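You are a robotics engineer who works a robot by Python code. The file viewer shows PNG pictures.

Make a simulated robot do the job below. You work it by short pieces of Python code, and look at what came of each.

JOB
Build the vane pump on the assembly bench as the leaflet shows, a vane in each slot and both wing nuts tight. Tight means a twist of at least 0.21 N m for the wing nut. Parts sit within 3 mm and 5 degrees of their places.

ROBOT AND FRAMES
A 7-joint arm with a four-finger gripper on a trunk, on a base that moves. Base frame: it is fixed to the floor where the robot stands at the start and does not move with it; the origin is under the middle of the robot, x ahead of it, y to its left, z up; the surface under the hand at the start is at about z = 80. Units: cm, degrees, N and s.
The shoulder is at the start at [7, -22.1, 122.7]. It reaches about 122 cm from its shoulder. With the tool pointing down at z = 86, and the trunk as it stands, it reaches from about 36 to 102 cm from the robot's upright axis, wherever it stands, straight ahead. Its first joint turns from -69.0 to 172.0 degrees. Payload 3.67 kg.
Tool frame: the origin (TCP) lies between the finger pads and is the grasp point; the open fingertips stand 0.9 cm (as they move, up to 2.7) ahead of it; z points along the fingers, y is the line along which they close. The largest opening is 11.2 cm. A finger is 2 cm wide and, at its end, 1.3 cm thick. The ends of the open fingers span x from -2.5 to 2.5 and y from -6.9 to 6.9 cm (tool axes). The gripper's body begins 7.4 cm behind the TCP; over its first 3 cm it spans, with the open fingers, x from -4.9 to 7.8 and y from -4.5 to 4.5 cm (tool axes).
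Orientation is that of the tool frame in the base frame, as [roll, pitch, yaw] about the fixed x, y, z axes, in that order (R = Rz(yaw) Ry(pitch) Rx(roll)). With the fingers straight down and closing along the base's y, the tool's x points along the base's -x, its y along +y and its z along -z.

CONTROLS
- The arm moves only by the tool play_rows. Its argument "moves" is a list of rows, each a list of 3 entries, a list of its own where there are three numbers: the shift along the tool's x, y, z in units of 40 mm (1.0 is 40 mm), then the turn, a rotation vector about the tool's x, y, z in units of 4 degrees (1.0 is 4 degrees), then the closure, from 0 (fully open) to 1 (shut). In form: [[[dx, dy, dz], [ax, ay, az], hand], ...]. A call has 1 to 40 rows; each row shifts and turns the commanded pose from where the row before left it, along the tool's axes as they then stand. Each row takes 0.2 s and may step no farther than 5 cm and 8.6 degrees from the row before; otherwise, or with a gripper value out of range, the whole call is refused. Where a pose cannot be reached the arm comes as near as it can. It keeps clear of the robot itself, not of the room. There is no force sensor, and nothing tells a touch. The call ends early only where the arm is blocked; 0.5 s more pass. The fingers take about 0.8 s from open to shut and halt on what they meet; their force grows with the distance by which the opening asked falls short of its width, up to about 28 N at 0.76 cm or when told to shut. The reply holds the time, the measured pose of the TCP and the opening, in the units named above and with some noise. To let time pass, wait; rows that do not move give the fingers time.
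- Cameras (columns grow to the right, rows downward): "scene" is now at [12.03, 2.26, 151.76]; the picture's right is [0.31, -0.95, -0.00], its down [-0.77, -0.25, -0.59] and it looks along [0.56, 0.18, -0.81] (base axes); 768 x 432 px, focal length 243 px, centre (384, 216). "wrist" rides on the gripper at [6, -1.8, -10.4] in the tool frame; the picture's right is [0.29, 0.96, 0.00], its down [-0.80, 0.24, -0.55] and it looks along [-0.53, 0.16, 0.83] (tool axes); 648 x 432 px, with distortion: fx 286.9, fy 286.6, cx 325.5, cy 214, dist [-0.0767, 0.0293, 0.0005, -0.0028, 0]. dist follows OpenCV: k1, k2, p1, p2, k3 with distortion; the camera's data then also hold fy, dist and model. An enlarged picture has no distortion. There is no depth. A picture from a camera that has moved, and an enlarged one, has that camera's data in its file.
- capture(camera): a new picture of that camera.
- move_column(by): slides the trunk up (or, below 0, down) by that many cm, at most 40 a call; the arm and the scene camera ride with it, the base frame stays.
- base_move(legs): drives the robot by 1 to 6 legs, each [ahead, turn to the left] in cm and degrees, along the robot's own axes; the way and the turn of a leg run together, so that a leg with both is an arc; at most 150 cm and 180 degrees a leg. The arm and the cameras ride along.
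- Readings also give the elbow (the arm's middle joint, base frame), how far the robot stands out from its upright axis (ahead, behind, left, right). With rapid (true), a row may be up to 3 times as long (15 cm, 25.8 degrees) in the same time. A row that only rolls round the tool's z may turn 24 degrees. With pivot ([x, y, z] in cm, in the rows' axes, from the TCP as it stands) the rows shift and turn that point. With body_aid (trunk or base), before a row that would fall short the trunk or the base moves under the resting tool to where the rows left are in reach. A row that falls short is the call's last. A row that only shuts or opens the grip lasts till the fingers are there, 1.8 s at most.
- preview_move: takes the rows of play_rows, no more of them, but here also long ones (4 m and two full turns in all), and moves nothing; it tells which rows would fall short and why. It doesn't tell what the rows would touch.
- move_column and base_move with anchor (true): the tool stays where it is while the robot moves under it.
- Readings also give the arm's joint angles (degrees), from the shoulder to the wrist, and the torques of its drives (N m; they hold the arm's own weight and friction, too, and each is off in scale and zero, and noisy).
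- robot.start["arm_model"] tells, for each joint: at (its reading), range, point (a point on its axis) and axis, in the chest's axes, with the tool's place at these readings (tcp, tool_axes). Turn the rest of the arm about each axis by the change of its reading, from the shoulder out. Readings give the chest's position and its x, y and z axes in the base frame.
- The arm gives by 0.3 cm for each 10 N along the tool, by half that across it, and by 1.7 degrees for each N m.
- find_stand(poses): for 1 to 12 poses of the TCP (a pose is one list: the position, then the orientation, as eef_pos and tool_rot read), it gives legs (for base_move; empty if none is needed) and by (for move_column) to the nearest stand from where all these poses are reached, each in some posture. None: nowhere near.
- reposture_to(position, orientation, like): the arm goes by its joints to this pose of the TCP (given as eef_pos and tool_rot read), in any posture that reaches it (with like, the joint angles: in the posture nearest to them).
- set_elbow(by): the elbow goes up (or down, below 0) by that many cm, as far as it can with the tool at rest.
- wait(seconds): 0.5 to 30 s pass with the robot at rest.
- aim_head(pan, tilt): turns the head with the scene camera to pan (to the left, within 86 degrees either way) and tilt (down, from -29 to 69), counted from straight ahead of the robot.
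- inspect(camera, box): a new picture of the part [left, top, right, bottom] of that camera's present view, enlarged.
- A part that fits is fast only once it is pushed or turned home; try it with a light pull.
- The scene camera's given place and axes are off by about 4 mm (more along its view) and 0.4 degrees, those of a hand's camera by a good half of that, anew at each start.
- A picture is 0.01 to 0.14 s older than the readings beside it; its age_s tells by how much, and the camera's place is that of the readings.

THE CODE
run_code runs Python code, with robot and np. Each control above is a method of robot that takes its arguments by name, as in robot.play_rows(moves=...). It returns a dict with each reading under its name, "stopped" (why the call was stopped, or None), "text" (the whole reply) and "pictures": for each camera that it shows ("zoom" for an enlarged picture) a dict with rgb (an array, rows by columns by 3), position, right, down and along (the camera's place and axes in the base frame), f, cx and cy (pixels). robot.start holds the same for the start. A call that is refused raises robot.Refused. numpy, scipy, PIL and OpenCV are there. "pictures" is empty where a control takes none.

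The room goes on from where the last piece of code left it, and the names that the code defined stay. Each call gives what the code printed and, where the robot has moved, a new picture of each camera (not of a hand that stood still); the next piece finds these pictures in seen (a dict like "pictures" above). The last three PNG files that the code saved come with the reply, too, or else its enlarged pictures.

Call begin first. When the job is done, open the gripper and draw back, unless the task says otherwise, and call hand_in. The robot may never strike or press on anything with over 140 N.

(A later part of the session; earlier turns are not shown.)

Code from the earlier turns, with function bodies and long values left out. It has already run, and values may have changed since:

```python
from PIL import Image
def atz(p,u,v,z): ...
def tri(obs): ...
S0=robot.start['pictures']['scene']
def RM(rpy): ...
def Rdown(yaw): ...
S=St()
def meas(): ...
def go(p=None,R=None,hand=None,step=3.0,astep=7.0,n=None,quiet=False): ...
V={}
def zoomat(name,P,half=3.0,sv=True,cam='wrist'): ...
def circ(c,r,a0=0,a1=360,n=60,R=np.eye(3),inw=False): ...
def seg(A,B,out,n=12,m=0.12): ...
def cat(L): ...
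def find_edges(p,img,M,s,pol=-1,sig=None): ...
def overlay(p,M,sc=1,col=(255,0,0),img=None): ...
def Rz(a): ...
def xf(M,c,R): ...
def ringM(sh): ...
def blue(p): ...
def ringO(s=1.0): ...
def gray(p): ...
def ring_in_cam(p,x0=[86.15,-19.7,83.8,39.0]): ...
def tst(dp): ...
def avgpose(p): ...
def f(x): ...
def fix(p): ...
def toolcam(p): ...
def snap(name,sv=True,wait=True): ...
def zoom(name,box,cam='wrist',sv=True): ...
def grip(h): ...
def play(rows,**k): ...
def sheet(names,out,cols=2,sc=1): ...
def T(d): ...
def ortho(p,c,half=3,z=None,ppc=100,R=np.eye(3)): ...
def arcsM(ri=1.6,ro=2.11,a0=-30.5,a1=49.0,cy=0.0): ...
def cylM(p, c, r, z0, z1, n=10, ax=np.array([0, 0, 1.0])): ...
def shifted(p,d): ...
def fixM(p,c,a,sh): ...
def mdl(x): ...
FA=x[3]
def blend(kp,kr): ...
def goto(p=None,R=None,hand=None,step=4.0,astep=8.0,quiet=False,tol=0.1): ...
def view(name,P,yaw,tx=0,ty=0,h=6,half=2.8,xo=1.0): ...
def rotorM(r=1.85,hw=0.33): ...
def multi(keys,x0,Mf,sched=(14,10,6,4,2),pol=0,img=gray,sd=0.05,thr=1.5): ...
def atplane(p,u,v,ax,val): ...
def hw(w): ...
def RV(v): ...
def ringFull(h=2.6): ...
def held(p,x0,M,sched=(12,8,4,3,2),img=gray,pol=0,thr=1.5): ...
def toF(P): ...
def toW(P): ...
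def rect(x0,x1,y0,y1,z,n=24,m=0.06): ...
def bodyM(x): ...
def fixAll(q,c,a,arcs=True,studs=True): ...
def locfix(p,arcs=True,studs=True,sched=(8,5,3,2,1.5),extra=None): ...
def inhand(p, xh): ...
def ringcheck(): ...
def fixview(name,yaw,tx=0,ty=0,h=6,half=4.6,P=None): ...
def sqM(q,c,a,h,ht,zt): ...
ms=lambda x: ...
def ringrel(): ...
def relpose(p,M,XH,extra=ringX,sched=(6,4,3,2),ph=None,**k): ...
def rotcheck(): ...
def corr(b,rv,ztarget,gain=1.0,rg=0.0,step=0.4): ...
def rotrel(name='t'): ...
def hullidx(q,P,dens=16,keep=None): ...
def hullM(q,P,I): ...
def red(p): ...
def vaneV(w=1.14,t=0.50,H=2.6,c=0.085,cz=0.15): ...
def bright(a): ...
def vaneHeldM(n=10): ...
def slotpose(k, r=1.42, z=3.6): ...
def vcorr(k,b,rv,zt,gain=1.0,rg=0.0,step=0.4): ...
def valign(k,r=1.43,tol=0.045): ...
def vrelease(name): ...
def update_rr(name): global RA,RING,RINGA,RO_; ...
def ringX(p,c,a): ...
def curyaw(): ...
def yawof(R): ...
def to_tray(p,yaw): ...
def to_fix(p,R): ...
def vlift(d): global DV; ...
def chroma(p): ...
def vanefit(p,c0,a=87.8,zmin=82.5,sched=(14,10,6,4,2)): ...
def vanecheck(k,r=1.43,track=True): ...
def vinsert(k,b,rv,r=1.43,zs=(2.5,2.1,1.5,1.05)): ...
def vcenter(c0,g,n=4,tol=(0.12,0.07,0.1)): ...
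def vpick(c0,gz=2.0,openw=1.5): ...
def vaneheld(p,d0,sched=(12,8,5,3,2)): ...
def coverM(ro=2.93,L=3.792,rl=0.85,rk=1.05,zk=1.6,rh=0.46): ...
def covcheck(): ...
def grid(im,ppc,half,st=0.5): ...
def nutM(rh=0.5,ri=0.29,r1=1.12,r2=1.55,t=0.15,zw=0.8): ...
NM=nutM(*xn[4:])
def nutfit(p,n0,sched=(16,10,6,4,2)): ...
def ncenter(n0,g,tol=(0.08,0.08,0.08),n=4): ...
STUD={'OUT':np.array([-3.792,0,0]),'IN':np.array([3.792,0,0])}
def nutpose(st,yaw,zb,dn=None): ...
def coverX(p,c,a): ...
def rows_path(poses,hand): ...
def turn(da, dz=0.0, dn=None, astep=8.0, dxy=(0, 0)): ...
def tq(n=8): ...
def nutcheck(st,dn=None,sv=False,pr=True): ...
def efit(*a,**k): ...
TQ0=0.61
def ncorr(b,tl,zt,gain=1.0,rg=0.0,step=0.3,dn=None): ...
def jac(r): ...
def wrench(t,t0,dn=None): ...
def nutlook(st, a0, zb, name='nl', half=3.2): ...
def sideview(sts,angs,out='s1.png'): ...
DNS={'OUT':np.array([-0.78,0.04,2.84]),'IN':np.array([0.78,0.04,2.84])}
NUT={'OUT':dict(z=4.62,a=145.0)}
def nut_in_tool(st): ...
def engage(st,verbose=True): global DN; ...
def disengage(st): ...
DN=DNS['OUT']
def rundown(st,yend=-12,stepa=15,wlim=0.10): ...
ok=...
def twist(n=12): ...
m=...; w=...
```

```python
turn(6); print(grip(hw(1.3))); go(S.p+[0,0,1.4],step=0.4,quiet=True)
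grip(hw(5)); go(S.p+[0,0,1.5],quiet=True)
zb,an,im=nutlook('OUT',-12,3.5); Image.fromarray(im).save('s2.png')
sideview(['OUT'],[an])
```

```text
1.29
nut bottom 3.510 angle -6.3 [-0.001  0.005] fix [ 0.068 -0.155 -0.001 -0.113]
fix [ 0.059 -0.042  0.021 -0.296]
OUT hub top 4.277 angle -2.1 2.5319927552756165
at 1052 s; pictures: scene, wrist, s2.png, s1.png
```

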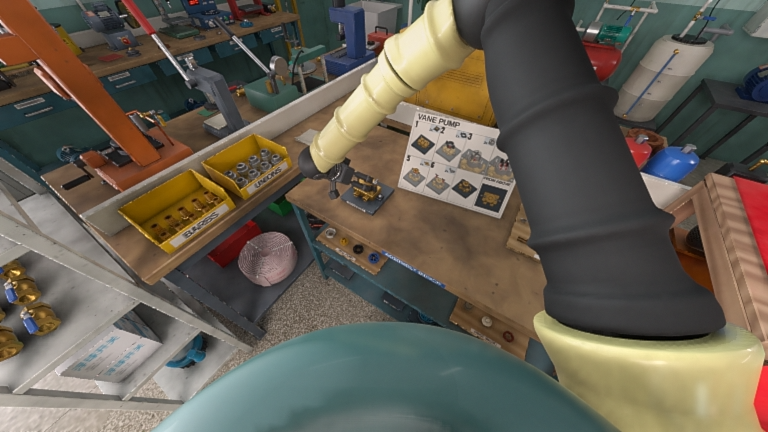

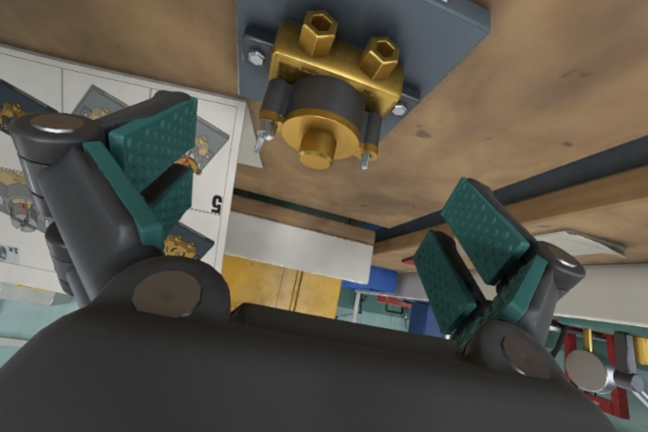

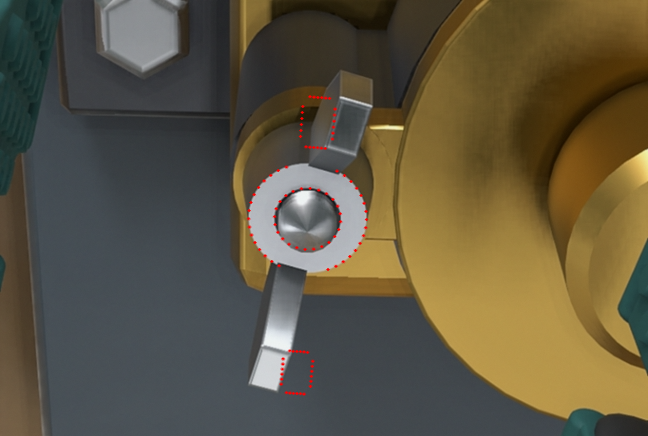

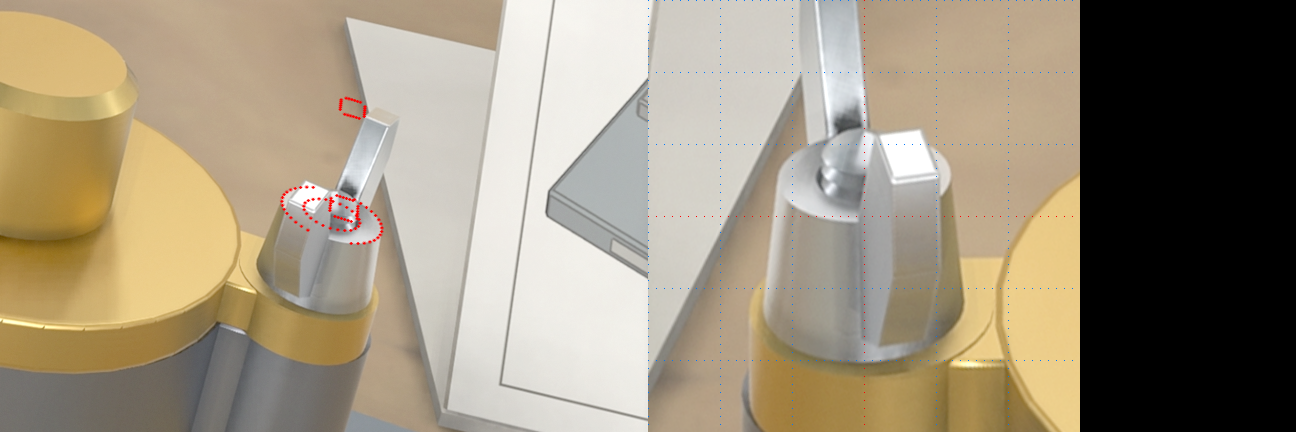

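```python
NUT['OUT']=dict(z=4.28,a=162.0)
def nutfit(p,n0,sched=(16,10,6,4,2),das=(0,-7,7,-14,14)):
    best=None; im=gray(p)
    for da in das:
        mk=lambda x:[(p,xf(NM,np.array([x[0],x[1],n0[2]]),Rz(x[2])))]
        x=efit([n0[0],n0[1],n0[3]+da],mk,[im],sched=sched,pol=0,thr=2,prior=lambda x:(x-n0[[0,1,3]])*[2,2,0.01])
        e,n,g_=find_edges(p,im,mk(x)[0][1],1.5,0); sc=np.minimum(g_,5).mean()
        if best is None or sc>best[0]+0.02: best=(sc,x)
    x=best[1]; n=np.array([x[0],x[1],n0[2],x[2]]); return n,overlay(p,xf(NM,n[:3],Rz(n[3])))
print(nutfit(V['nls'],np.array([*toW(STUD['OUT']+[0,0,4.28]),-12]))[0])
goto((62,44,99),0); grip(hw(3.0))
goto((68,15,99),35,quiet=True); goto((72,-10,98),70,quiet=True)
S.r=robot.set_elbow(by=25); print(S.r['elbow'])
goto((85.8,-12,90),70)
snap('tf',False); p=zoomat('t',(85.9,-10.15,82.1),2.2,sv=False)
NB,im=nutfit(p,np.array([85.9,-10.15,82.12,70.]),sched=(24,16,10,6,4,2),das=(0,-7,7,-14,14,-21,21)); print(NB); Image.fromarray(im).save('s1.png')
zoomat('sc',(85.9,-8,88),12,cam='scene')
```

```text
[ 68.242  43.612  89.469 -18.602]
t 1054.5 pos [61.94, 44.09, 99.05] rot [-179.9, -0.2, -179.8] yaw 0.2 w 11.16 J [112.7, 14.3, 57.7, 92.2, -66.6, -64.7, 96.1] tq [51.74, 3.07, 16.37, -7.53, -0.35, -0.18, 0.47] stop None
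[52.25, -37.77, 154.02]
t 1066.4 pos [85.84, -12.01, 89.9] rot [-179.9, 0.2, -110.1] yaw 69.9 w 2.98 J [135.9, 48.4, 6.1, 100.7, -60.1, -44.4, -22.5] tq [37.37, -22.63, 11.03, -7.39, -0.27, -0.07, 0.73] stop None
[ 85.91  -10.207  82.12   94.445]
at 1067 s; pictures: scene, wrist, s1.png, sc.png
```

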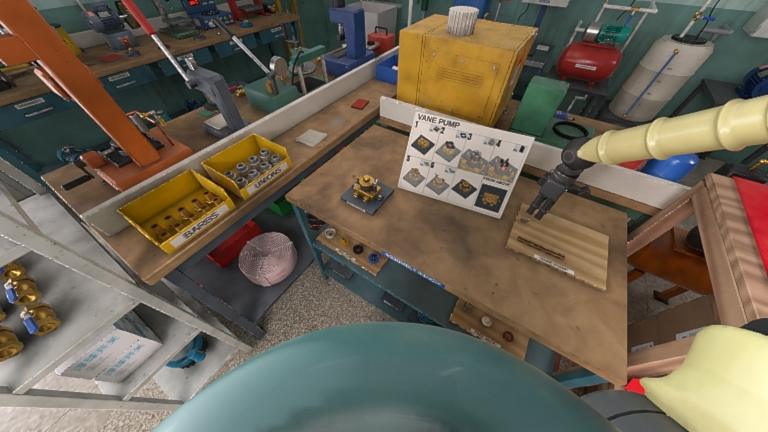

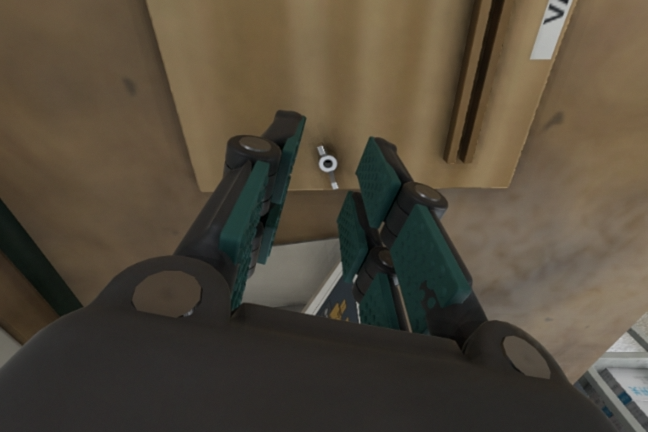

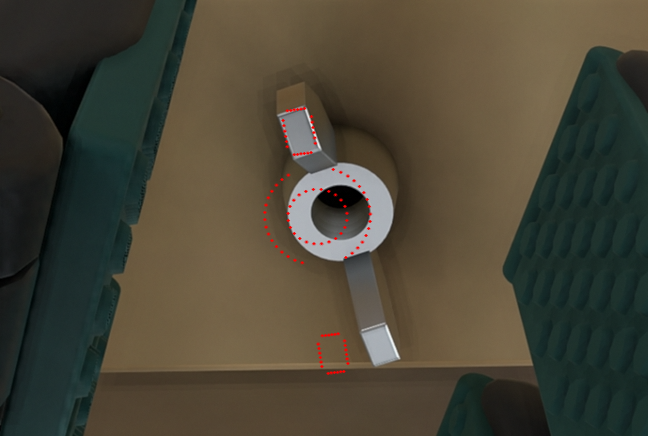

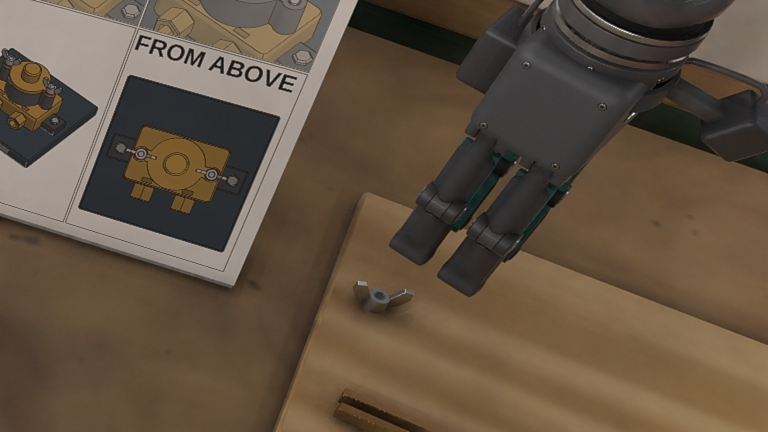

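```python
p=V['t']; h=atz(p,340,212,82.15); w1=atz(p,299,132,82.95); w2=atz(p,380,345,82.95)
a=np.degrees(np.arctan2(*(w2-w1)[1::-1])); print(h,(w1+w2)/2,a)
NB,im=nutfit(p,np.array([*h,a]),das=(0,)); print(NB); Image.fromarray(im).save('s1.png')
ps=V['sc']; print('leaflet corner',atz(ps,233,287,80.0))
print('top right corner',tri([(S0,472,101),(seen['scene'],535,136)]),'bottom',tri([(S0,453,184),(seen['scene'],502,218)]))
print(atz(V['tf'],305,313,80))
```

```text
[ 85.647 -10.259  82.15 ] [ 85.638 -10.254  82.95 ] 106.16322898148158
[ 85.644 -10.254  82.15  106.116]
leaflet corner [84.361 -2.466 80.   ]
top right corner (array([103.183,  -1.174, 104.919]), [0.086, 0.086]) bottom (array([80.341, -2.477, 84.718]), [0.012, 0.012])
[89.176  8.402 80.   ]
at 1067 s; pictures: s1.png
```

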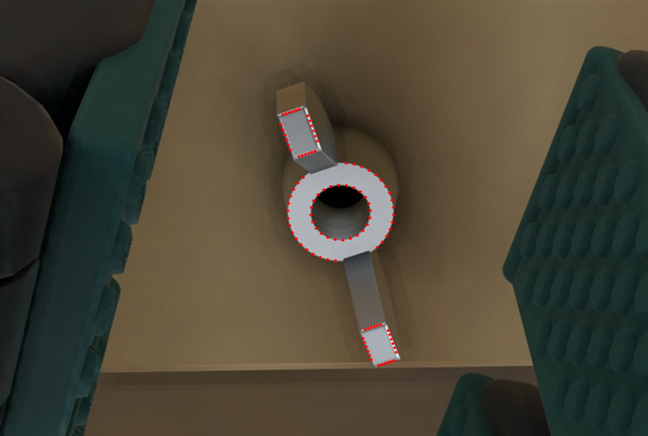

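```python
g=np.array([0.78,0.04,2.82])
goto(NB[:3]-Rdown(NB[3])@g+[0,0,1.6],NB[3],step=1.2)
grip(hw(1.7))
NB,d=ncenter(NB,g+[0,0,1.1],tol=(0.1,0.1,0.12))
go(S.p+S.R@(d-g-[0,0,0.05])*[0.5,0.5,1],step=0.25,quiet=True)
NB,d=ncenter(NB,g,tol=(0.07,0.07,0.06),n=5)
assert np.abs(d-g).max()<0.15
print(grip(hw(0.8)),grip(1.0))
assert 0.2<S.r['width']<0.4
DN=d*[1,0,1]+[0,0.04,0]; print(DN)
go(S.p+[0,0,1],step=0.3,quiet=True); go(S.p+[-2,-2,5],step=1.5); goto((76,-14,96))
tp,R=nutpose('IN',205,6.5)
to_fix(tp,R)
b,tl=nutcheck('IN',sv=True); B2=tq(10); print(B2)
```

```text
t 1068.5 pos [85.51, -9.39, 86.44] rot [179.7, -0.3, -73.9] yaw 106.1 w 2.98 J [129.4, 50.4, 13.5, 99.9, -66.2, -46.1, -53.3] tq [38.52, -20.12, 11.81, -6.99, -0.14, -0.02, 0.79] stop None
[ 85.701 -10.36   82.15  106.398] in tool [0.835 0.081 4.212] angle 0.22 T [85.564 -9.52  86.36 ]
[ 85.678 -10.33   82.15  106.328] in tool [ 0.786 -0.023  4.024] angle 0.19 T [85.456 -9.56  86.171]
[ 85.706 -10.343  82.15  106.308] in tool [0.951 0.07  2.923] angle 0.13 T [85.52  -9.399 85.07 ]
[ 85.793 -10.344  82.15  106.334] in tool [0.832 0.117 2.763] angle 0.18 T [85.688 -9.501 84.91 ]
[ 85.636 -10.294  82.15  106.114] in tool [0.741 0.063 2.811] angle 0.0 T [85.505 -9.552 84.958]
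0.71 0.31
[0.741 0.04  2.811]
t 1078.8 pos [83.4, -11.52, 90.95] rot [179.5, 0.0, -73.3] yaw 106.7 w 0.31 J [138.1, 53.1, 9.5, 104.6, -67.1, -49.4, -53.5] tq [34.48, -24.82, 12.26, -5.42, -0.15, -0.08, 0.64] stop None
t 1081.5 pos [76.06, -14.11, 96.02] rot [179.5, 0.0, -73.3] yaw 106.7 w 0.31 J [153.6, 55.6, 0.0, 116.2, -70.6, -51.8, -48.9] tq [28.14, -31.17, 13.85, -6.3, -0.24, -0.12, 0.64] stop None
t 1090.1 pos [68.06, 50.79, 95.24] rot [179.8, -0.2, 24.9] yaw -155.1 w 0.31 J [108.5, 6.1, 53.5, 75.2, -60.8, -64.0, -118.6] tq [56.26, 4.88, 13.81, -8.18, -0.24, -0.23, 0.5] stop None
yaw 204.9 nut bottom [-0.076  0.07   6.318] cmd z 6.48 tilt [0.086 0.277] fix [ 0.067 -0.039  0.074 -0.293] w 0.31 tq [55.39, 3.1, 15.1, -7.91, -0.33, -0.13, 0.54]
[56.039  4.101 14.533 -8.508 -0.322 -0.213  0.634]
at 1096 s; pictures: scene, wrist, s1.png
```

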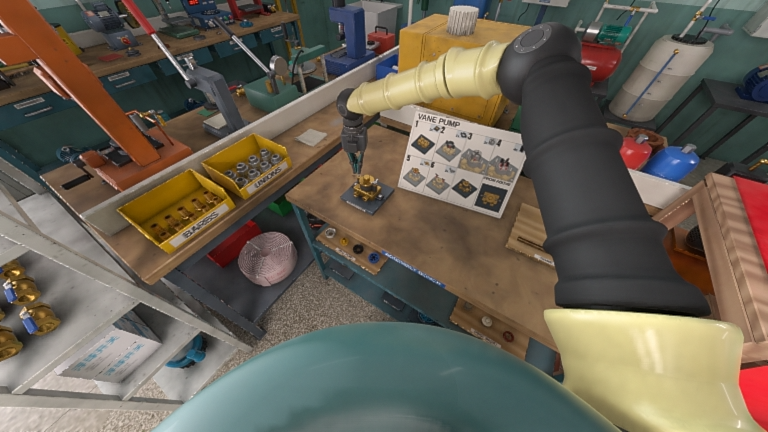

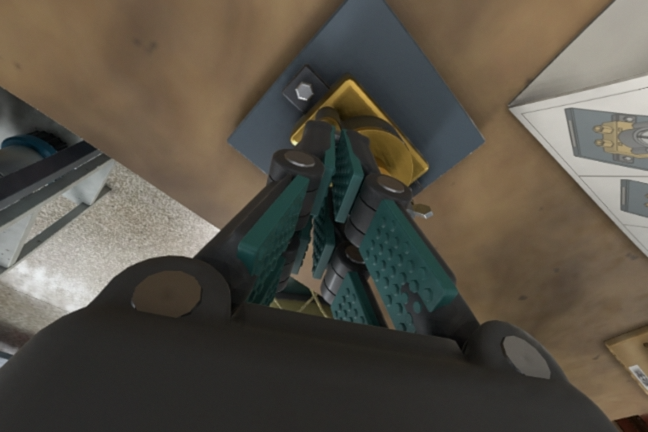

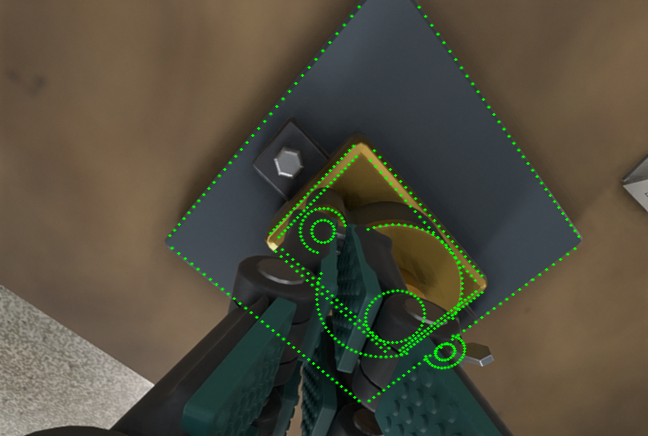

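```python
ncorr(b,tl,5.05,0.8,0.7); b,tl=nutcheck('IN')
for it in range(4):
    if np.hypot(*b[:2])<0.07: break
    ncorr(b,tl,4.95,0.6); b,tl=nutcheck('IN')
B2=tq(12); print(B2)
for i in range(9):
    dz=-0.25 if b[2]>4.75 else -0.17
    go(S.p+[0,0,dz]+(Rz(FA)@[w_[0],w_[1],0]*0.012 if i else 0),step=0.1,quiet=True); b,tl=nutcheck('IN'); w_=wrench(tq(6),B2); print('   F',w_)
    if w_[2]>4 or np.hypot(*w_[:2])>9 or b[2]<3.75: break
zoomat('sc2',toW(STUD['IN']+[0,0,4.5]),2,cam='scene')
```

```text
yaw 205.2 nut bottom [-0.087 -0.08   4.858] cmd z 5.21 tilt [ 0.049 -0.235] fix [ 0.021  0.04   0.207 -0.045] w 0.31 tq [56.43, 4.01, 13.33, -8.15, -0.27, -0.31, 0.82]
yaw 205.2 nut bottom [ 0.016 -0.034  4.987] cmd z 5.31 tilt [ 0.037 -0.238] fix [-0.08   0.093  0.248 -0.376] w 0.31 tq [56.88, 4.51, 15.19, -8.3, -0.43, -0.19, 0.67]
[56.094  4.315 14.358 -8.552 -0.262 -0.152  0.592]
yaw 205.2 nut bottom [-0.021 -0.077  4.674] cmd z 5.06 tilt [ 0.062 -0.269] fix [0.014 0.081 0.243 0.072] w 0.31 tq [56.93, 3.61, 14.32, -8.07, -0.33, -0.05, 0.52]
   F [-0.022  0.055  0.171 -0.016]
yaw 205.2 nut bottom [-0.017 -0.101  4.547] cmd z 4.89 tilt [ 0.035 -0.206] fix [ 0.086  0.063  0.197 -0.063] w 0.31 tq [56.49, 3.62, 13.7, -8.72, -0.15, -0.17, 0.76]
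   F [-0.022  0.342  0.053  0.079]
yaw 205.2 nut bottom [ 0.147 -0.038  4.647] cmd z 4.72 tilt [ 0.187 -0.215] fix [-0.071  0.049  0.017 -0.385] w 0.31 tq [55.72, 3.58, 14.0, -7.53, -0.37, 0.33, 0.7]
   F [-1.605  0.36   1.701 -0.017]
yaw 205.2 nut bottom [0.087 0.    4.298] cmd z 4.55 tilt [ 0.232 -0.208] fix [ 0.031  0.075  0.063 -0.397] w 0.31 tq [55.64, 2.46, 14.24, -8.21, -0.29, 0.61, 0.62]
   F [-2.918 -0.132  1.133  0.059]
yaw 205.2 nut bottom [-0.023 -0.035  4.015] cmd z 4.38 tilt [ 0.058 -0.276] fix [ 0.013  0.053  0.137 -0.343] w 0.31 tq [57.63, 4.82, 13.67, -8.39, -0.42, -0.13, 0.63]
   F [-0.468  0.204  0.096  0.036]
yaw 205.2 nut bottom [-0.025 -0.01   3.934] cmd z 4.21 tilt [ 0.068 -0.152] fix [ 0.03   0.062  0.045 -0.433] w 0.31 tq [55.85, 2.94, 15.66, -7.99, 0.03, 0.48, 0.57]
   F [-2.5   -0.39   0.592  0.042]
yaw 205.2 nut bottom [-0.033 -0.023  3.866] cmd z 4.04 tilt [ 0.074 -0.146] fix [ 0.018  0.071  0.112 -0.436] w 0.31 tq [55.19, 1.99, 15.17, -7.91, -0.17, 0.56, 0.65]
   F [-2.925 -0.46   2.462  0.03 ]
yaw 205.2 nut bottom [-0.1   -0.015  3.837] cmd z 3.87 tilt [ 0.051 -0.08 ] fix [-0.027  0.066  0.094 -0.458] w 0.31 tq [52.73, 1.53, 14.42, -5.82, 0.19, -0.1, 0.66]
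   F [ 0.417 -2.266  3.539  0.024]
yaw 205.2 nut bottom [-0.093 -0.016  3.844] cmd z 3.70 tilt [ 0.134 -0.051] fix [-0.023  0.061  0.089 -0.425] w 0.31 tq [50.13, 1.65, 12.74, -7.43, -0.03, 0.59, 0.58]
   F [-3.939 -0.54   8.444  0.081]
at 1142 s; pictures: scene, wrist, sc2.png
```

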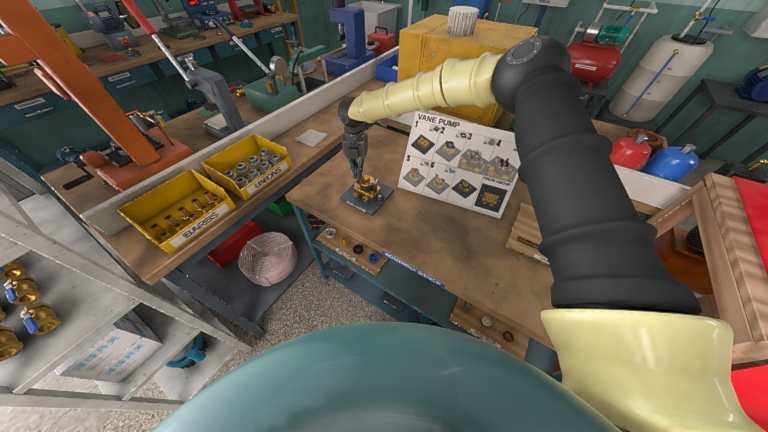

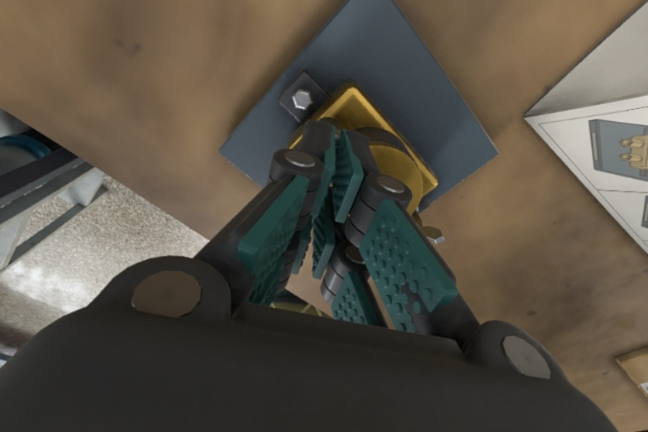

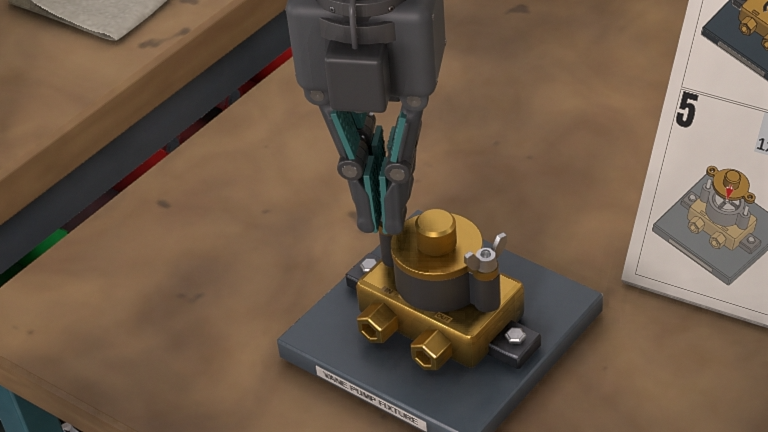

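```python
go(S.p+Rz(FA)@[-0.04,-0.01,0.1],quiet=True)
for i in range(6):
    turn(-40,dz=-0.011); t=tq(4); print('yaw %.0f'%curyaw(),'tq',t,'J7 load %.2f'%(t[6]-TQ0),S.r['width'])
    if abs(t[6]-TQ0)>0.2: break
TB=tq(8); z0=nutcheck('IN')[0][2]; e0=V['tf']['T'][2]
for dz in (0.25,0.25):
    go(S.p+[0,0,dz],step=0.1,quiet=True); b,tl=nutcheck('IN'); print('  rise',b[2]-z0,V['tf']['T'][2]-e0,'dF',wrench(tq(8),TB))
```

```text
yaw 165 tq [51.328  2.917 11.297 -8.425 -0.263  0.622  0.635] J7 load 0.03 0.31
yaw 125 tq [52.032  5.46   9.255 -9.968 -0.588  0.212  0.65 ] J7 load 0.04 0.31
yaw 85 tq [ 52.752   6.162   7.758 -11.685  -0.462   0.537   0.615] J7 load 0.01 0.31
yaw 45 tq [ 51.172   8.21    5.008 -11.848  -0.552   0.338   0.685] J7 load 0.07 0.31
yaw 5 tq [ 51.975  10.165   2.15  -13.185  -0.49    0.645   0.605] J7 load -0.01 0.31
yaw -35 tq [ 49.843  11.405  -0.405 -12.238  -0.645   0.125   0.647] J7 load 0.04 0.31
yaw -34.8 nut bottom [0.114 0.073 3.993] cmd z 3.73 tilt [-0.055 -0.437] fix [-0.02  -0.097 -0.065 -0.042] w 0.31 tq [50.31, 11.72, -0.12, -13.5, -0.7, -0.01, 0.56]
yaw -34.8 nut bottom [0.107 0.074 3.993] cmd z 3.98 tilt [-0.025 -0.454] fix [-0.016 -0.09  -0.065 -0.028] w 0.31 tq [52.58, 13.82, -0.52, -14.1, -0.8, 0.12, 0.78]
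  rise -0.0008052799374387298 -0.0004513991432020248 dF [ 0.299  1.513 -3.666  0.025]
yaw -34.8 nut bottom [0.107 0.075 4.002] cmd z 4.23 tilt [ 0.056 -0.443] fix [ 0.002 -0.134 -0.099 -0.075] w 0.31 tq [58.01, 13.17, -0.37, -14.52, -0.85, -0.09, 0.67]
  rise 0.009002937460039107 -0.023670908854498407 dF [  1.103   1.067 -10.283  -0.014]
at 1178 s; pictures: scene, wrist, 2379_zoom.png, 2383_zoom.png, 2395_zoom.png
```

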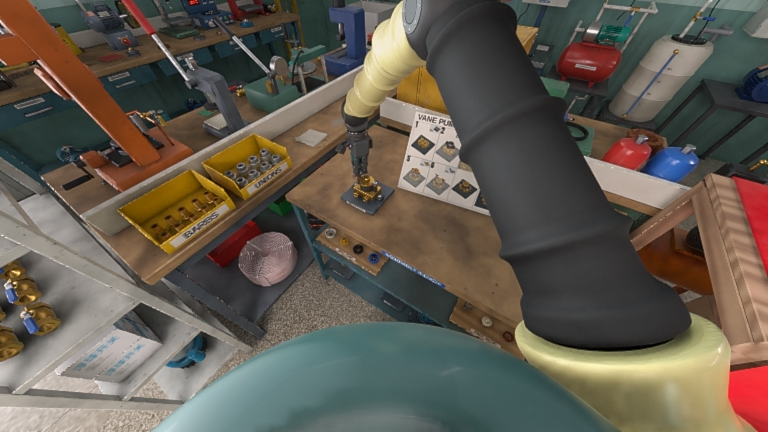

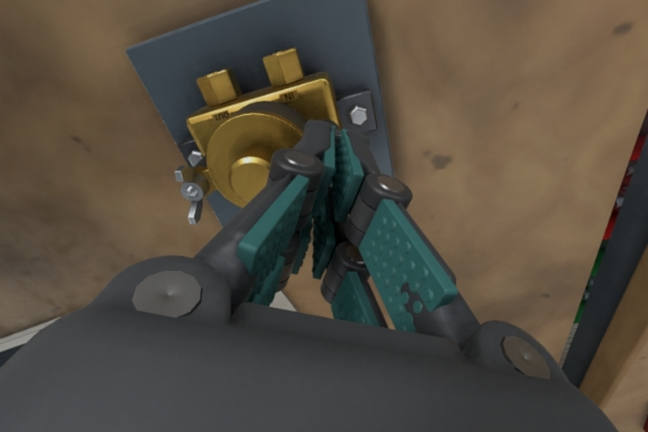

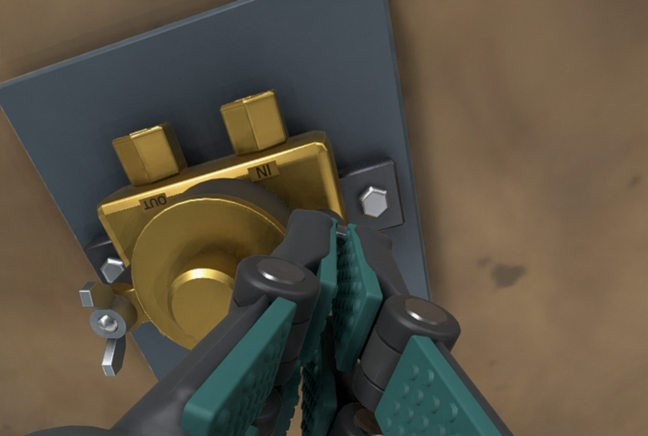

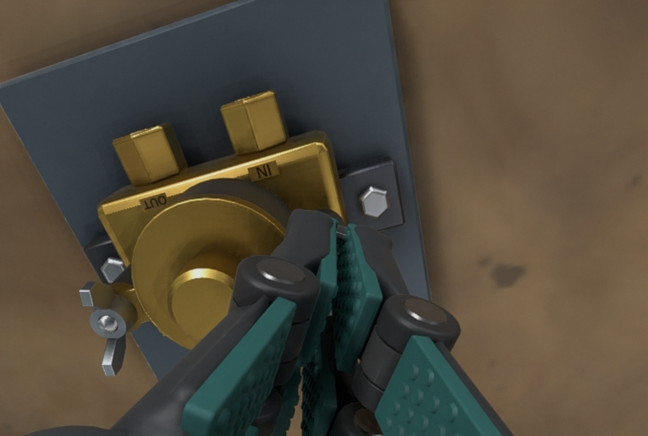

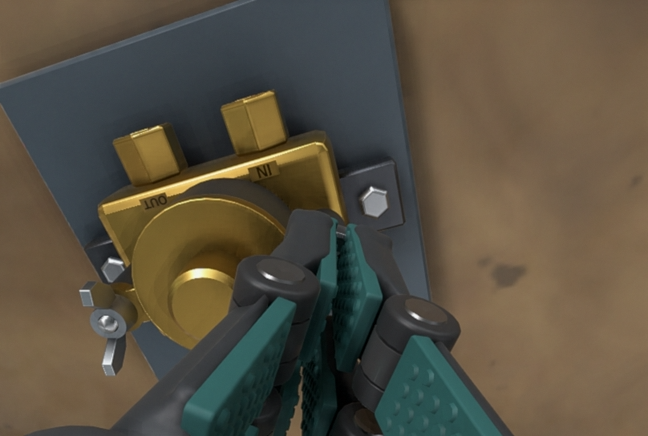

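```python
go(S.p+[0,0,-0.27],step=0.1,quiet=True)
NUT['IN']=dict(z=4.62,a=curyaw()+180)
print(grip(hw(1.3))); go(S.p+[0,0,1.25],step=0.4,quiet=True)
def setdn(st):
    DNS[st][2]=2.64+max(0.2,4.56-NUT[st]['z'])
for k in range(4):
    setdn('IN'); engage('IN'); ok=rundown('IN',stepa=15,wlim=0.12)
    if not ok: break
    disengage('IN')
print(NUT,S.r['elbow'])
```

```text
1.27
  above: err [ 0.11   0.083 -0.077] da -0.3 off [ 0.05 -0.04] fix [ 0.036 -0.014 -0.05  -0.071]
  down: err [ 0.044  0.104 -0.036] da -0.3 off [ 0.027 -0.054]
129:0.81/-0.03 114:0.81/-0.11 99:0.81/-0.03 84:0.81/0.06 69:0.81/0.06 54:0.81/-0.07 39:0.81/0.02 24:0.83/-0.03 9:0.80/-0.03 -5:0.80/0.03 -12:0.80/-0.04
  above: err [0.009 0.226 0.195] da -0.9 off [-0.099 -0.048] fix [-0.086 -0.001  0.055  0.553]
  above: err [-0.035  0.002  0.258] da -0.1 off [-0.04  -0.038] fix [-0.024 -0.007  0.017  0.19 ]
  down: err [-0.011 -0.042 -0.009] da -0.0 off [ 0.051 -0.117]
161:0.82/-0.10 146:0.82/-0.03 131:0.82/-0.01 116:0.82/0.09 101:0.82/-0.05 86:0.82/0.05 71:0.82/0.02 56:0.82/-0.05 41:0.82/-0.11 26:0.82/0.02 11:0.82/0.06 -3:0.82/0.11 -12:0.82/-0.03
  above: err [0.025 0.051 0.044] da -1.0 off [ 0.059 -0.113] fix [ 0.037 -0.082 -0.031 -0.285]
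  down: err [ 0.136  0.049 -0.019] da 0.0 off [ 0.084 -0.026]
161:0.80/0.06 146:0.76/0.09 131:0.76/-0.05 116:0.76/0.05 101:0.76/0.00 86:0.76/-0.12 71:0.77/0.01 56:0.77/-0.05 41:0.77/-0.06 26:0.77/0.03 11:0.78/0.02 -3:0.78/-0.11 -12:0.78/-0.03
  above: err [0.074 0.184 0.177] da -1.3 off [ 0.05  -0.062] fix [ 0.023 -0.028 -0.047 -0.153]
  above: err [0.072 0.021 0.149] da -0.3 off [ 0.056 -0.007] fix [-0.006  0.007 -0.103  0.1  ]
  down: err [ 0.013 -0.01   0.106] da 0.2 off [ 0.031 -0.049]
160:0.72/0.08 145:0.72/0.04 130:0.72/-0.04 115:0.72/-0.02 100:0.72/-0.02 85:0.72/-0.12 70:0.72/0.09 55:0.72/0.04 40:0.72/-0.13 25:0.72/0.02 10:0.72/0.04 -4:0.72/-0.07 -12:0.72/0.03
{'OUT': {'z': 4.28, 'a': 162.0}, 'IN': {'z': np.float64(4.429969468483056), 'a': np.float64(177.0)}} [52.16, 16.09, 144.15]
at 1280 s; pictures: scene, wrist, s1.png
```

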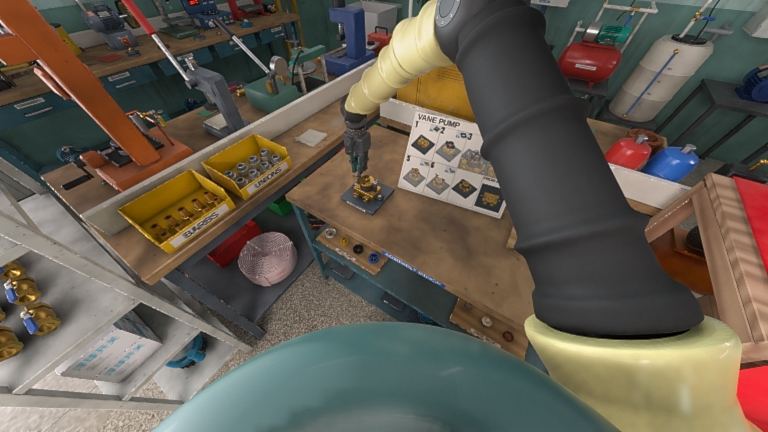

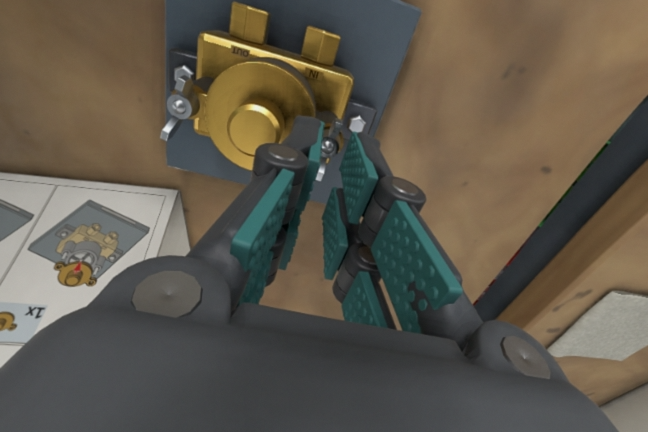

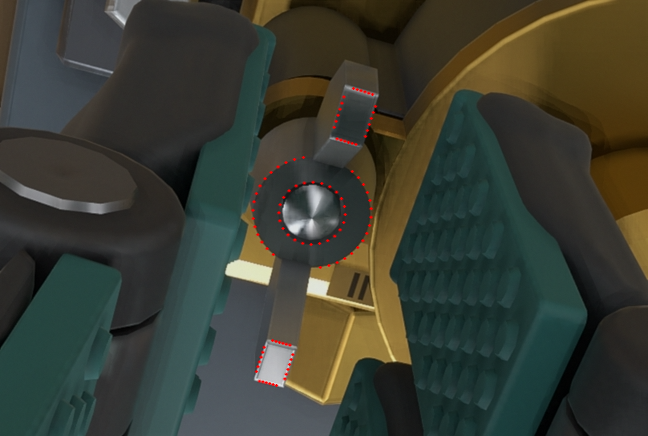

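```python
for k in range(3):
    setdn('IN'); engage('IN'); ok=rundown('IN',stepa=10,wlim=0.12)
    if not ok: break
    disengage('IN')
print(NUT,curyaw())
if not ok: twist()
```

```text
above: err [0.048 0.095 0.15 ] da -3.6 off [-0.002 -0.071] fix [-0.021 -0.046 -0.042  0.341]
  down: err [0.043 0.038 0.035] da -0.1 off [-0.014 -0.108]
163:0.82/-0.01 153:0.81/-0.02 143:0.84/-0.01 133:0.79/-0.09 123:0.84/-0.07 113:0.84/-0.23 103:0.84/0.01 93:0.84/-0.07 83:0.84/0.04 73:0.79/-0.02 63:0.84/-0.14 53:0.84/0.04 43:0.84/-0.02 33:0.83/-0.01 23:0.82/-0.01 13:0.82/-0.15 3:0.82/0.10 -6:0.82/-0.01 -12:0.80/0.02
  above: err [0.085 0.031 0.002] da -0.2 off [ 0.037 -0.05 ] fix [ 0.008 -0.016 -0.042 -0.069]
  down: err [-0.001  0.075  0.047] da -0.8 off [ 0.009 -0.055]
166:0.79/0.04 156:0.79/0.00 146:0.84/0.08 136:0.84/-0.03 126:0.82/0.03 116:0.83/0.01 106:0.85/-0.04 96:0.85/0.04 86:0.80/0.01 76:0.80/0.13 66:0.80/-0.14 56:0.80/-0.01 46:0.84/-0.12 36:0.80/-0.06 26:0.80/0.03 16:0.83/0.11 6:0.82/0.04 -3:0.82/0.08 -12:0.82/0.01
  above: err [ 0.006 -0.052  0.024] da -2.3 off [0.028 0.003] fix [-0.031  0.02  -0.099  0.127]
  down: err [0.077 0.027 0.051] da -0.2 off [0.082 0.003]
164:0.80/0.02 154:0.85/0.00 144:0.80/-0.02 134:0.80/-0.15 124:0.84/0.01 114:0.80/0.00 104:0.80/-0.18 94:0.80/-0.07 84:0.80/0.02 74:0.80/0.04 64:0.83/0.00 54:0.83/0.03 44:0.88/0.07 34:0.90/0.10 24:0.92/0.12
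LOAD
{'OUT': {'z': 4.28, 'a': 162.0}, 'IN': {'z': np.float64(4.289346505908927), 'a': np.float64(174.53869014979242)}} 24.72296758201361
yaw 24.7 (meas 24.7) w 0.87 J7 load 0.024  twist 0.066 side F [-3.29   4.517]
at 1389 s; pictures: scene, wrist, s1.png
```

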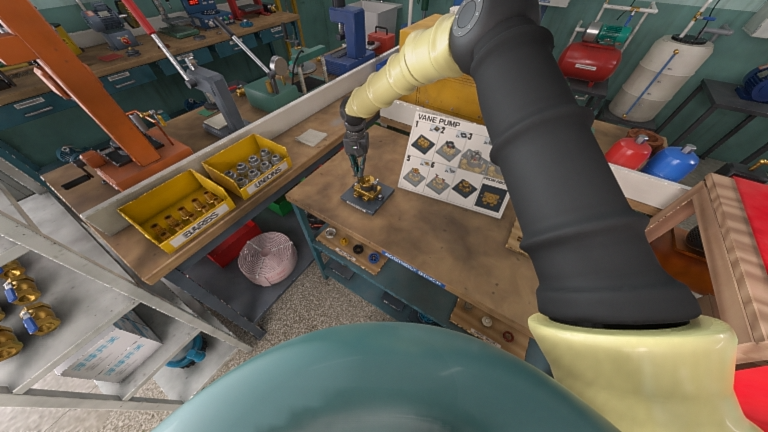

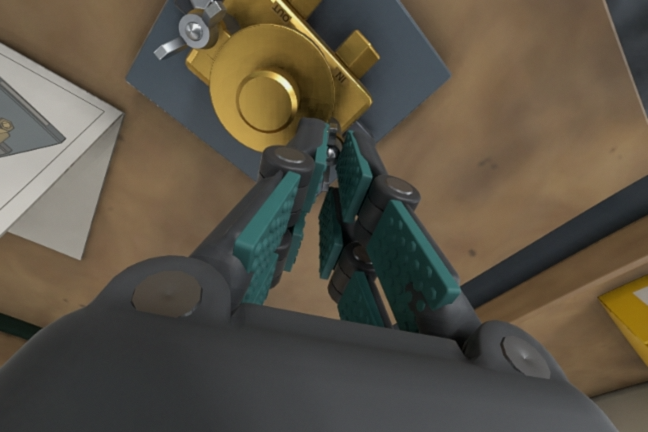

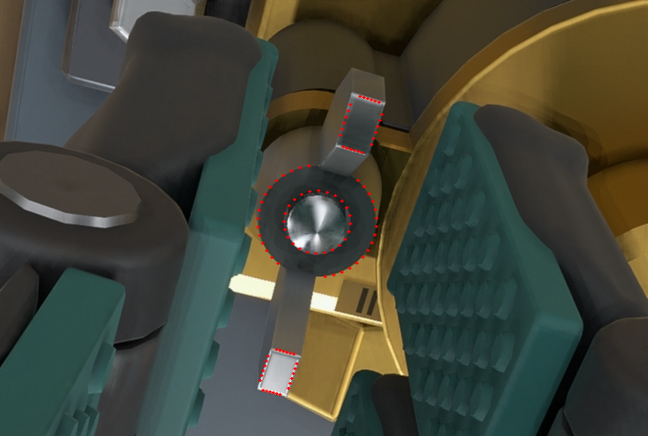

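```python
turn(-18); twist(8); turn(-19); twist(8)
NUT['IN']=dict(z=4.28,a=curyaw()+12+180)
turn(10); grip(hw(1.3)); go(S.p+[0,0,1.0],step=0.4,quiet=True)
DNS['IN'][2]=2.64+0.33
engage('IN'); print(NUT)
print(grip(1.0)); m,w=twist()
```

```text
yaw 6.7 (meas 6.9) w 0.99 J7 load 0.134  twist 0.155 side F [-1.982  2.606]
yaw -12.3 (meas -12.0) w 0.81 J7 load 0.026  twist 0.044 side F [0.872 2.117]
Traceback (most recent call last):
  File "code99", line 6, in <module>
    engage('IN'); print(NUT)
    ~~~~~~^^^^^^
  File "code87", line 18, in engage
    assert Pc[2]>P[2]+hi-0.15
           ^^^^^^^^^^^^^^^^^^
AssertionError
at 1401 s; pictures: scene, wrist
```

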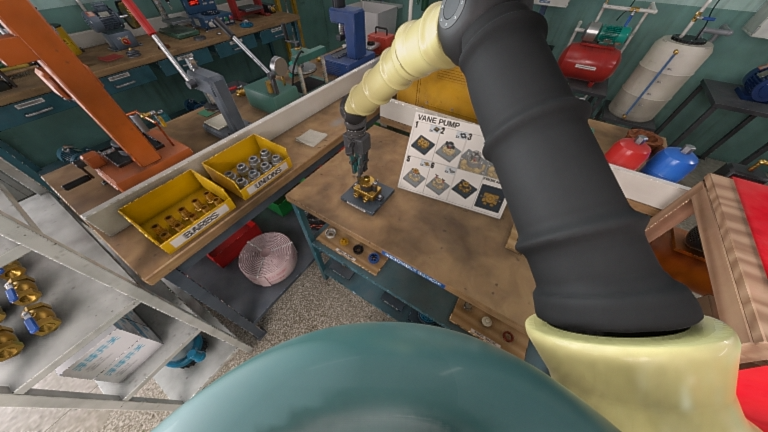

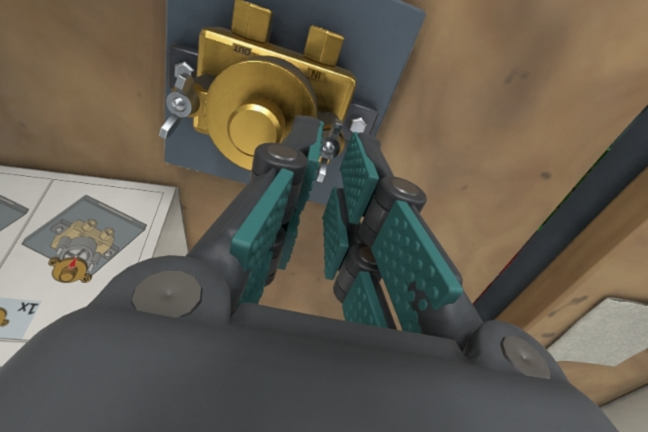

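```python
go(S.p+[0,0,0.35],quiet=True)
engage('IN'); print(NUT)
print(grip(1.0)); m,w=twist()
y_start=curyaw()
while m<0.34 and curyaw()>92:
    turn(-10); m,w=twist(10)
```

```text
above: err [-0.041  0.019 -0.049] da -2.7 off [ 0.058 -0.106] fix [ 0.036 -0.082 -0.059  0.654]
  down: err [-0.016  0.013  0.027] da -0.6 off [ 0.095 -0.103]
{'OUT': {'z': 4.28, 'a': 162.0}, 'IN': {'z': 4.28, 'a': np.float64(176.37110428365128)}}
0.32
yaw 177.0 (meas 177.0) w 0.32 J7 load 0.026  twist 0.026 side F [-1.157  0.084]
yaw 167.0 (meas 167.1) w 0.31 J7 load 0.065  twist 0.088 side F [-2.602 -2.392]
yaw 157.0 (meas 156.8) w 0.34 J7 load 0.116  twist 0.147 side F [-1.742 -3.65 ]
yaw 147.0 (meas 147.1) w 0.32 J7 load 0.103  twist 0.113 side F [-1.543 -0.437]
yaw 137.0 (meas 137.2) w 0.32 J7 load 0.141  twist 0.166 side F [-3.796 -0.751]
yaw 127.0 (meas 127.0) w 0.30 J7 load 0.093  twist 0.120 side F [-3.27  -1.276]
yaw 117.0 (meas 116.9) w 0.34 J7 load 0.059  twist 0.101 side F [-4.98  -2.059]
yaw 107.0 (meas 106.7) w 0.32 J7 load 0.154  twist 0.191 side F [-4.286 -2.523]
yaw 97.0 (meas 97.3) w 0.34 J7 load 0.143  twist 0.173 side F [-3.969  0.989]
yaw 87.0 (meas 87.0) w 0.32 J7 load 0.139  twist 0.170 side F [-3.983  0.639]
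at 1470 s; pictures: scene, wrist, s1.png
```

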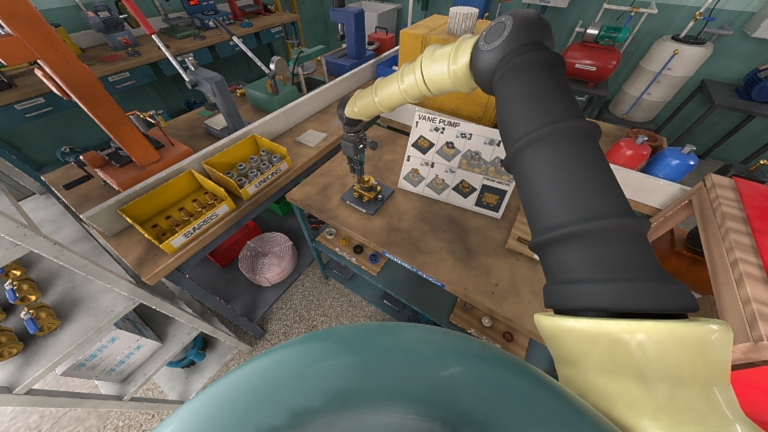

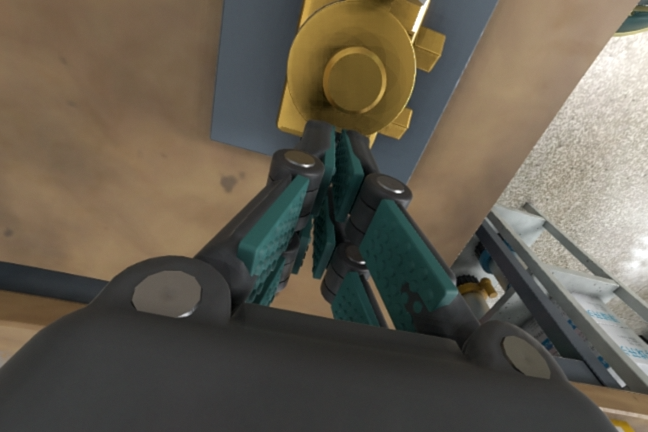

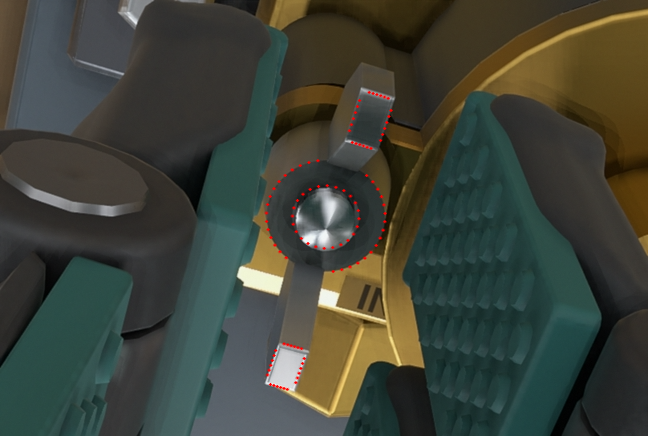

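```python
def tw1(r):
    t=np.array(r['joint torques']); ax,pt,tcp=jac(r); P=tcp+RM(r['tool_rot'])@(DN+[0,0,-0.5])
    A=np.hstack([np.cross(ax,(P-pt)/100)[:,:2],ax[:,2:3]])[4:]
    return np.linalg.solve(A,-(t[4:]-[-0.29,-0.21,TQ0]))[2]
def creep(n,da,nw=3):
    L=[]
    for i in range(n):
        turn(da); a=[tw1(S.r)]+[tw1(robot.wait(seconds=0.5)) for k in range(nw)]
        L.append(a); print('%.1f meas %.1f w %.2f'%(curyaw(),yawof(RM(S.r['tool_rot'])),S.r['width']),np.round(a,2),'%.2f'%np.mean(a))
    L=np.array(L); print('mean by delay',L.mean(0),'all',L.mean()); return L
L=creep(20,-0.5)
```

```text
86.5 meas 86.8 w 0.36 [0.28 0.18 0.11 0.23] 0.20
86.0 meas 86.6 w 0.35 [0.37 0.26 0.15 0.24] 0.25
85.5 meas 86.1 w 0.35 [0.3  0.41 0.07 0.28] 0.27
85.0 meas 85.6 w 0.37 [0.22 0.08 0.13 0.23] 0.17
84.5 meas 84.9 w 0.36 [0.08 0.41 0.32 0.21] 0.25
84.0 meas 84.6 w 0.37 [0.41 0.23 0.19 0.14] 0.24
83.5 meas 83.9 w 0.34 [0.26 0.24 0.25 0.25] 0.25
83.0 meas 83.5 w 0.34 [0.26 0.22 0.22 0.22] 0.23
82.5 meas 82.8 w 0.33 [0.42 0.4  0.21 0.3 ] 0.33
82.0 meas 82.2 w 0.35 [0.07 0.23 0.24 0.18] 0.18
81.5 meas 82.0 w 0.32 [0.09 0.16 0.09 0.24] 0.15
81.0 meas 81.4 w 0.34 [0.3  0.34 0.25 0.21] 0.28
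80.5 meas 80.9 w 0.36 [0.38 0.3  0.18 0.18] 0.26
80.0 meas 80.5 w 0.38 [0.34 0.39 0.27 0.22] 0.31
79.5 meas 80.0 w 0.38 [0.24 0.3  0.28 0.28] 0.28
79.0 meas 79.5 w 0.36 [0.35 0.32 0.29 0.31] 0.31
78.5 meas 79.0 w 0.35 [0.41 0.09 0.28 0.14] 0.23
78.0 meas 78.4 w 0.34 [0.41 0.39 0.3  0.29] 0.35
77.5 meas 77.9 w 0.36 [0.33 0.34 0.16 0.18] 0.25
77.0 meas 77.5 w 0.37 [0.27 0.11 0.31 0.17] 0.21
mean by delay [0.29  0.27  0.215 0.226] all 0.2502173606704864
at 1507 s; pictures: scene, wrist
```

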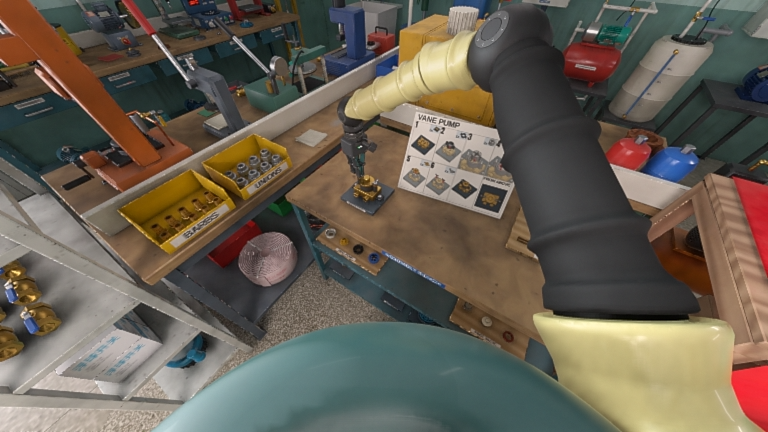

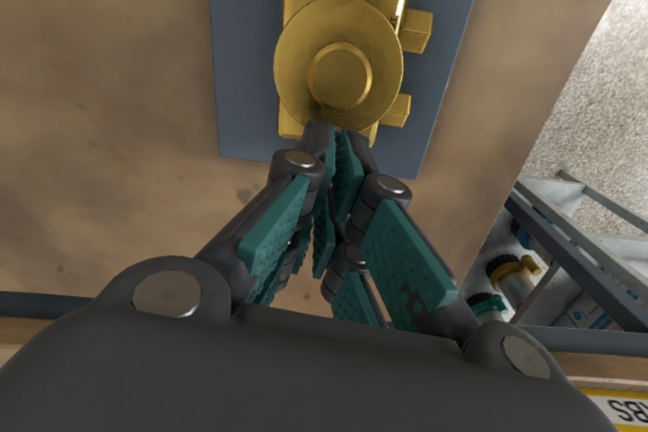

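```python
turn(17,astep=4); print('loosening',tw1(S.r)); 
L=creep(3,0.5,1)
turn(90.5-curyaw(),astep=3); 
L=creep(14,-0.5,1)
turn(1.0); twist(6)
print(grip(hw(1.1))); go(S.p+[0,0,1.3],step=0.4,quiet=True); grip(hw(3.0))
NUT['IN']['a']=85.0
n,d,off,fx_=nut_in_tool('IN'); print(n,off,fx_)
```

```text
loosening -0.265219520584398
94.5 meas 93.8 w 0.38 [-0.19 -0.33] -0.26
95.0 meas 94.3 w 0.37 [-0.18 -0.18] -0.18
95.5 meas 94.9 w 0.38 [-0.33 -0.16] -0.25
mean by delay [-0.238 -0.221] all -0.22924581835148528
90.0 meas 90.5 w 0.37 [0.44 0.3 ] 0.37
89.5 meas 89.8 w 0.37 [0.49 0.18] 0.34
89.0 meas 89.5 w 0.37 [0.37 0.24] 0.31
88.5 meas 88.9 w 0.34 [0.43 0.29] 0.36
88.0 meas 88.5 w 0.34 [0.31 0.21] 0.26
87.5 meas 88.2 w 0.34 [0.29 0.21] 0.25
87.0 meas 87.5 w 0.34 [0.31 0.07] 0.19
86.5 meas 87.1 w 0.34 [0.19 0.24] 0.22
86.0 meas 86.5 w 0.34 [0.23 0.34] 0.29
85.5 meas 85.9 w 0.34 [0.42 0.33] 0.37
85.0 meas 85.5 w 0.34 [0.38 0.04] 0.21
84.5 meas 85.1 w 0.34 [0.18 0.33] 0.25
84.0 meas 84.3 w 0.34 [0.27 0.27] 0.27
83.5 meas 84.0 w 0.34 [0.36 0.16] 0.26
mean by delay [0.334 0.229] all 0.28146789947556794
yaw 84.5 (meas 84.0) w 0.33 J7 load -0.168  twist -0.124 side F [-5.587  1.024]
1.08
[68.682 51.072 89.469 84.229] [ 0.036 -0.108  0.   ] [ 0.03  -0.054 -0.131 -0.433]
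at 1530 s; pictures: scene, wrist, s1.png
```

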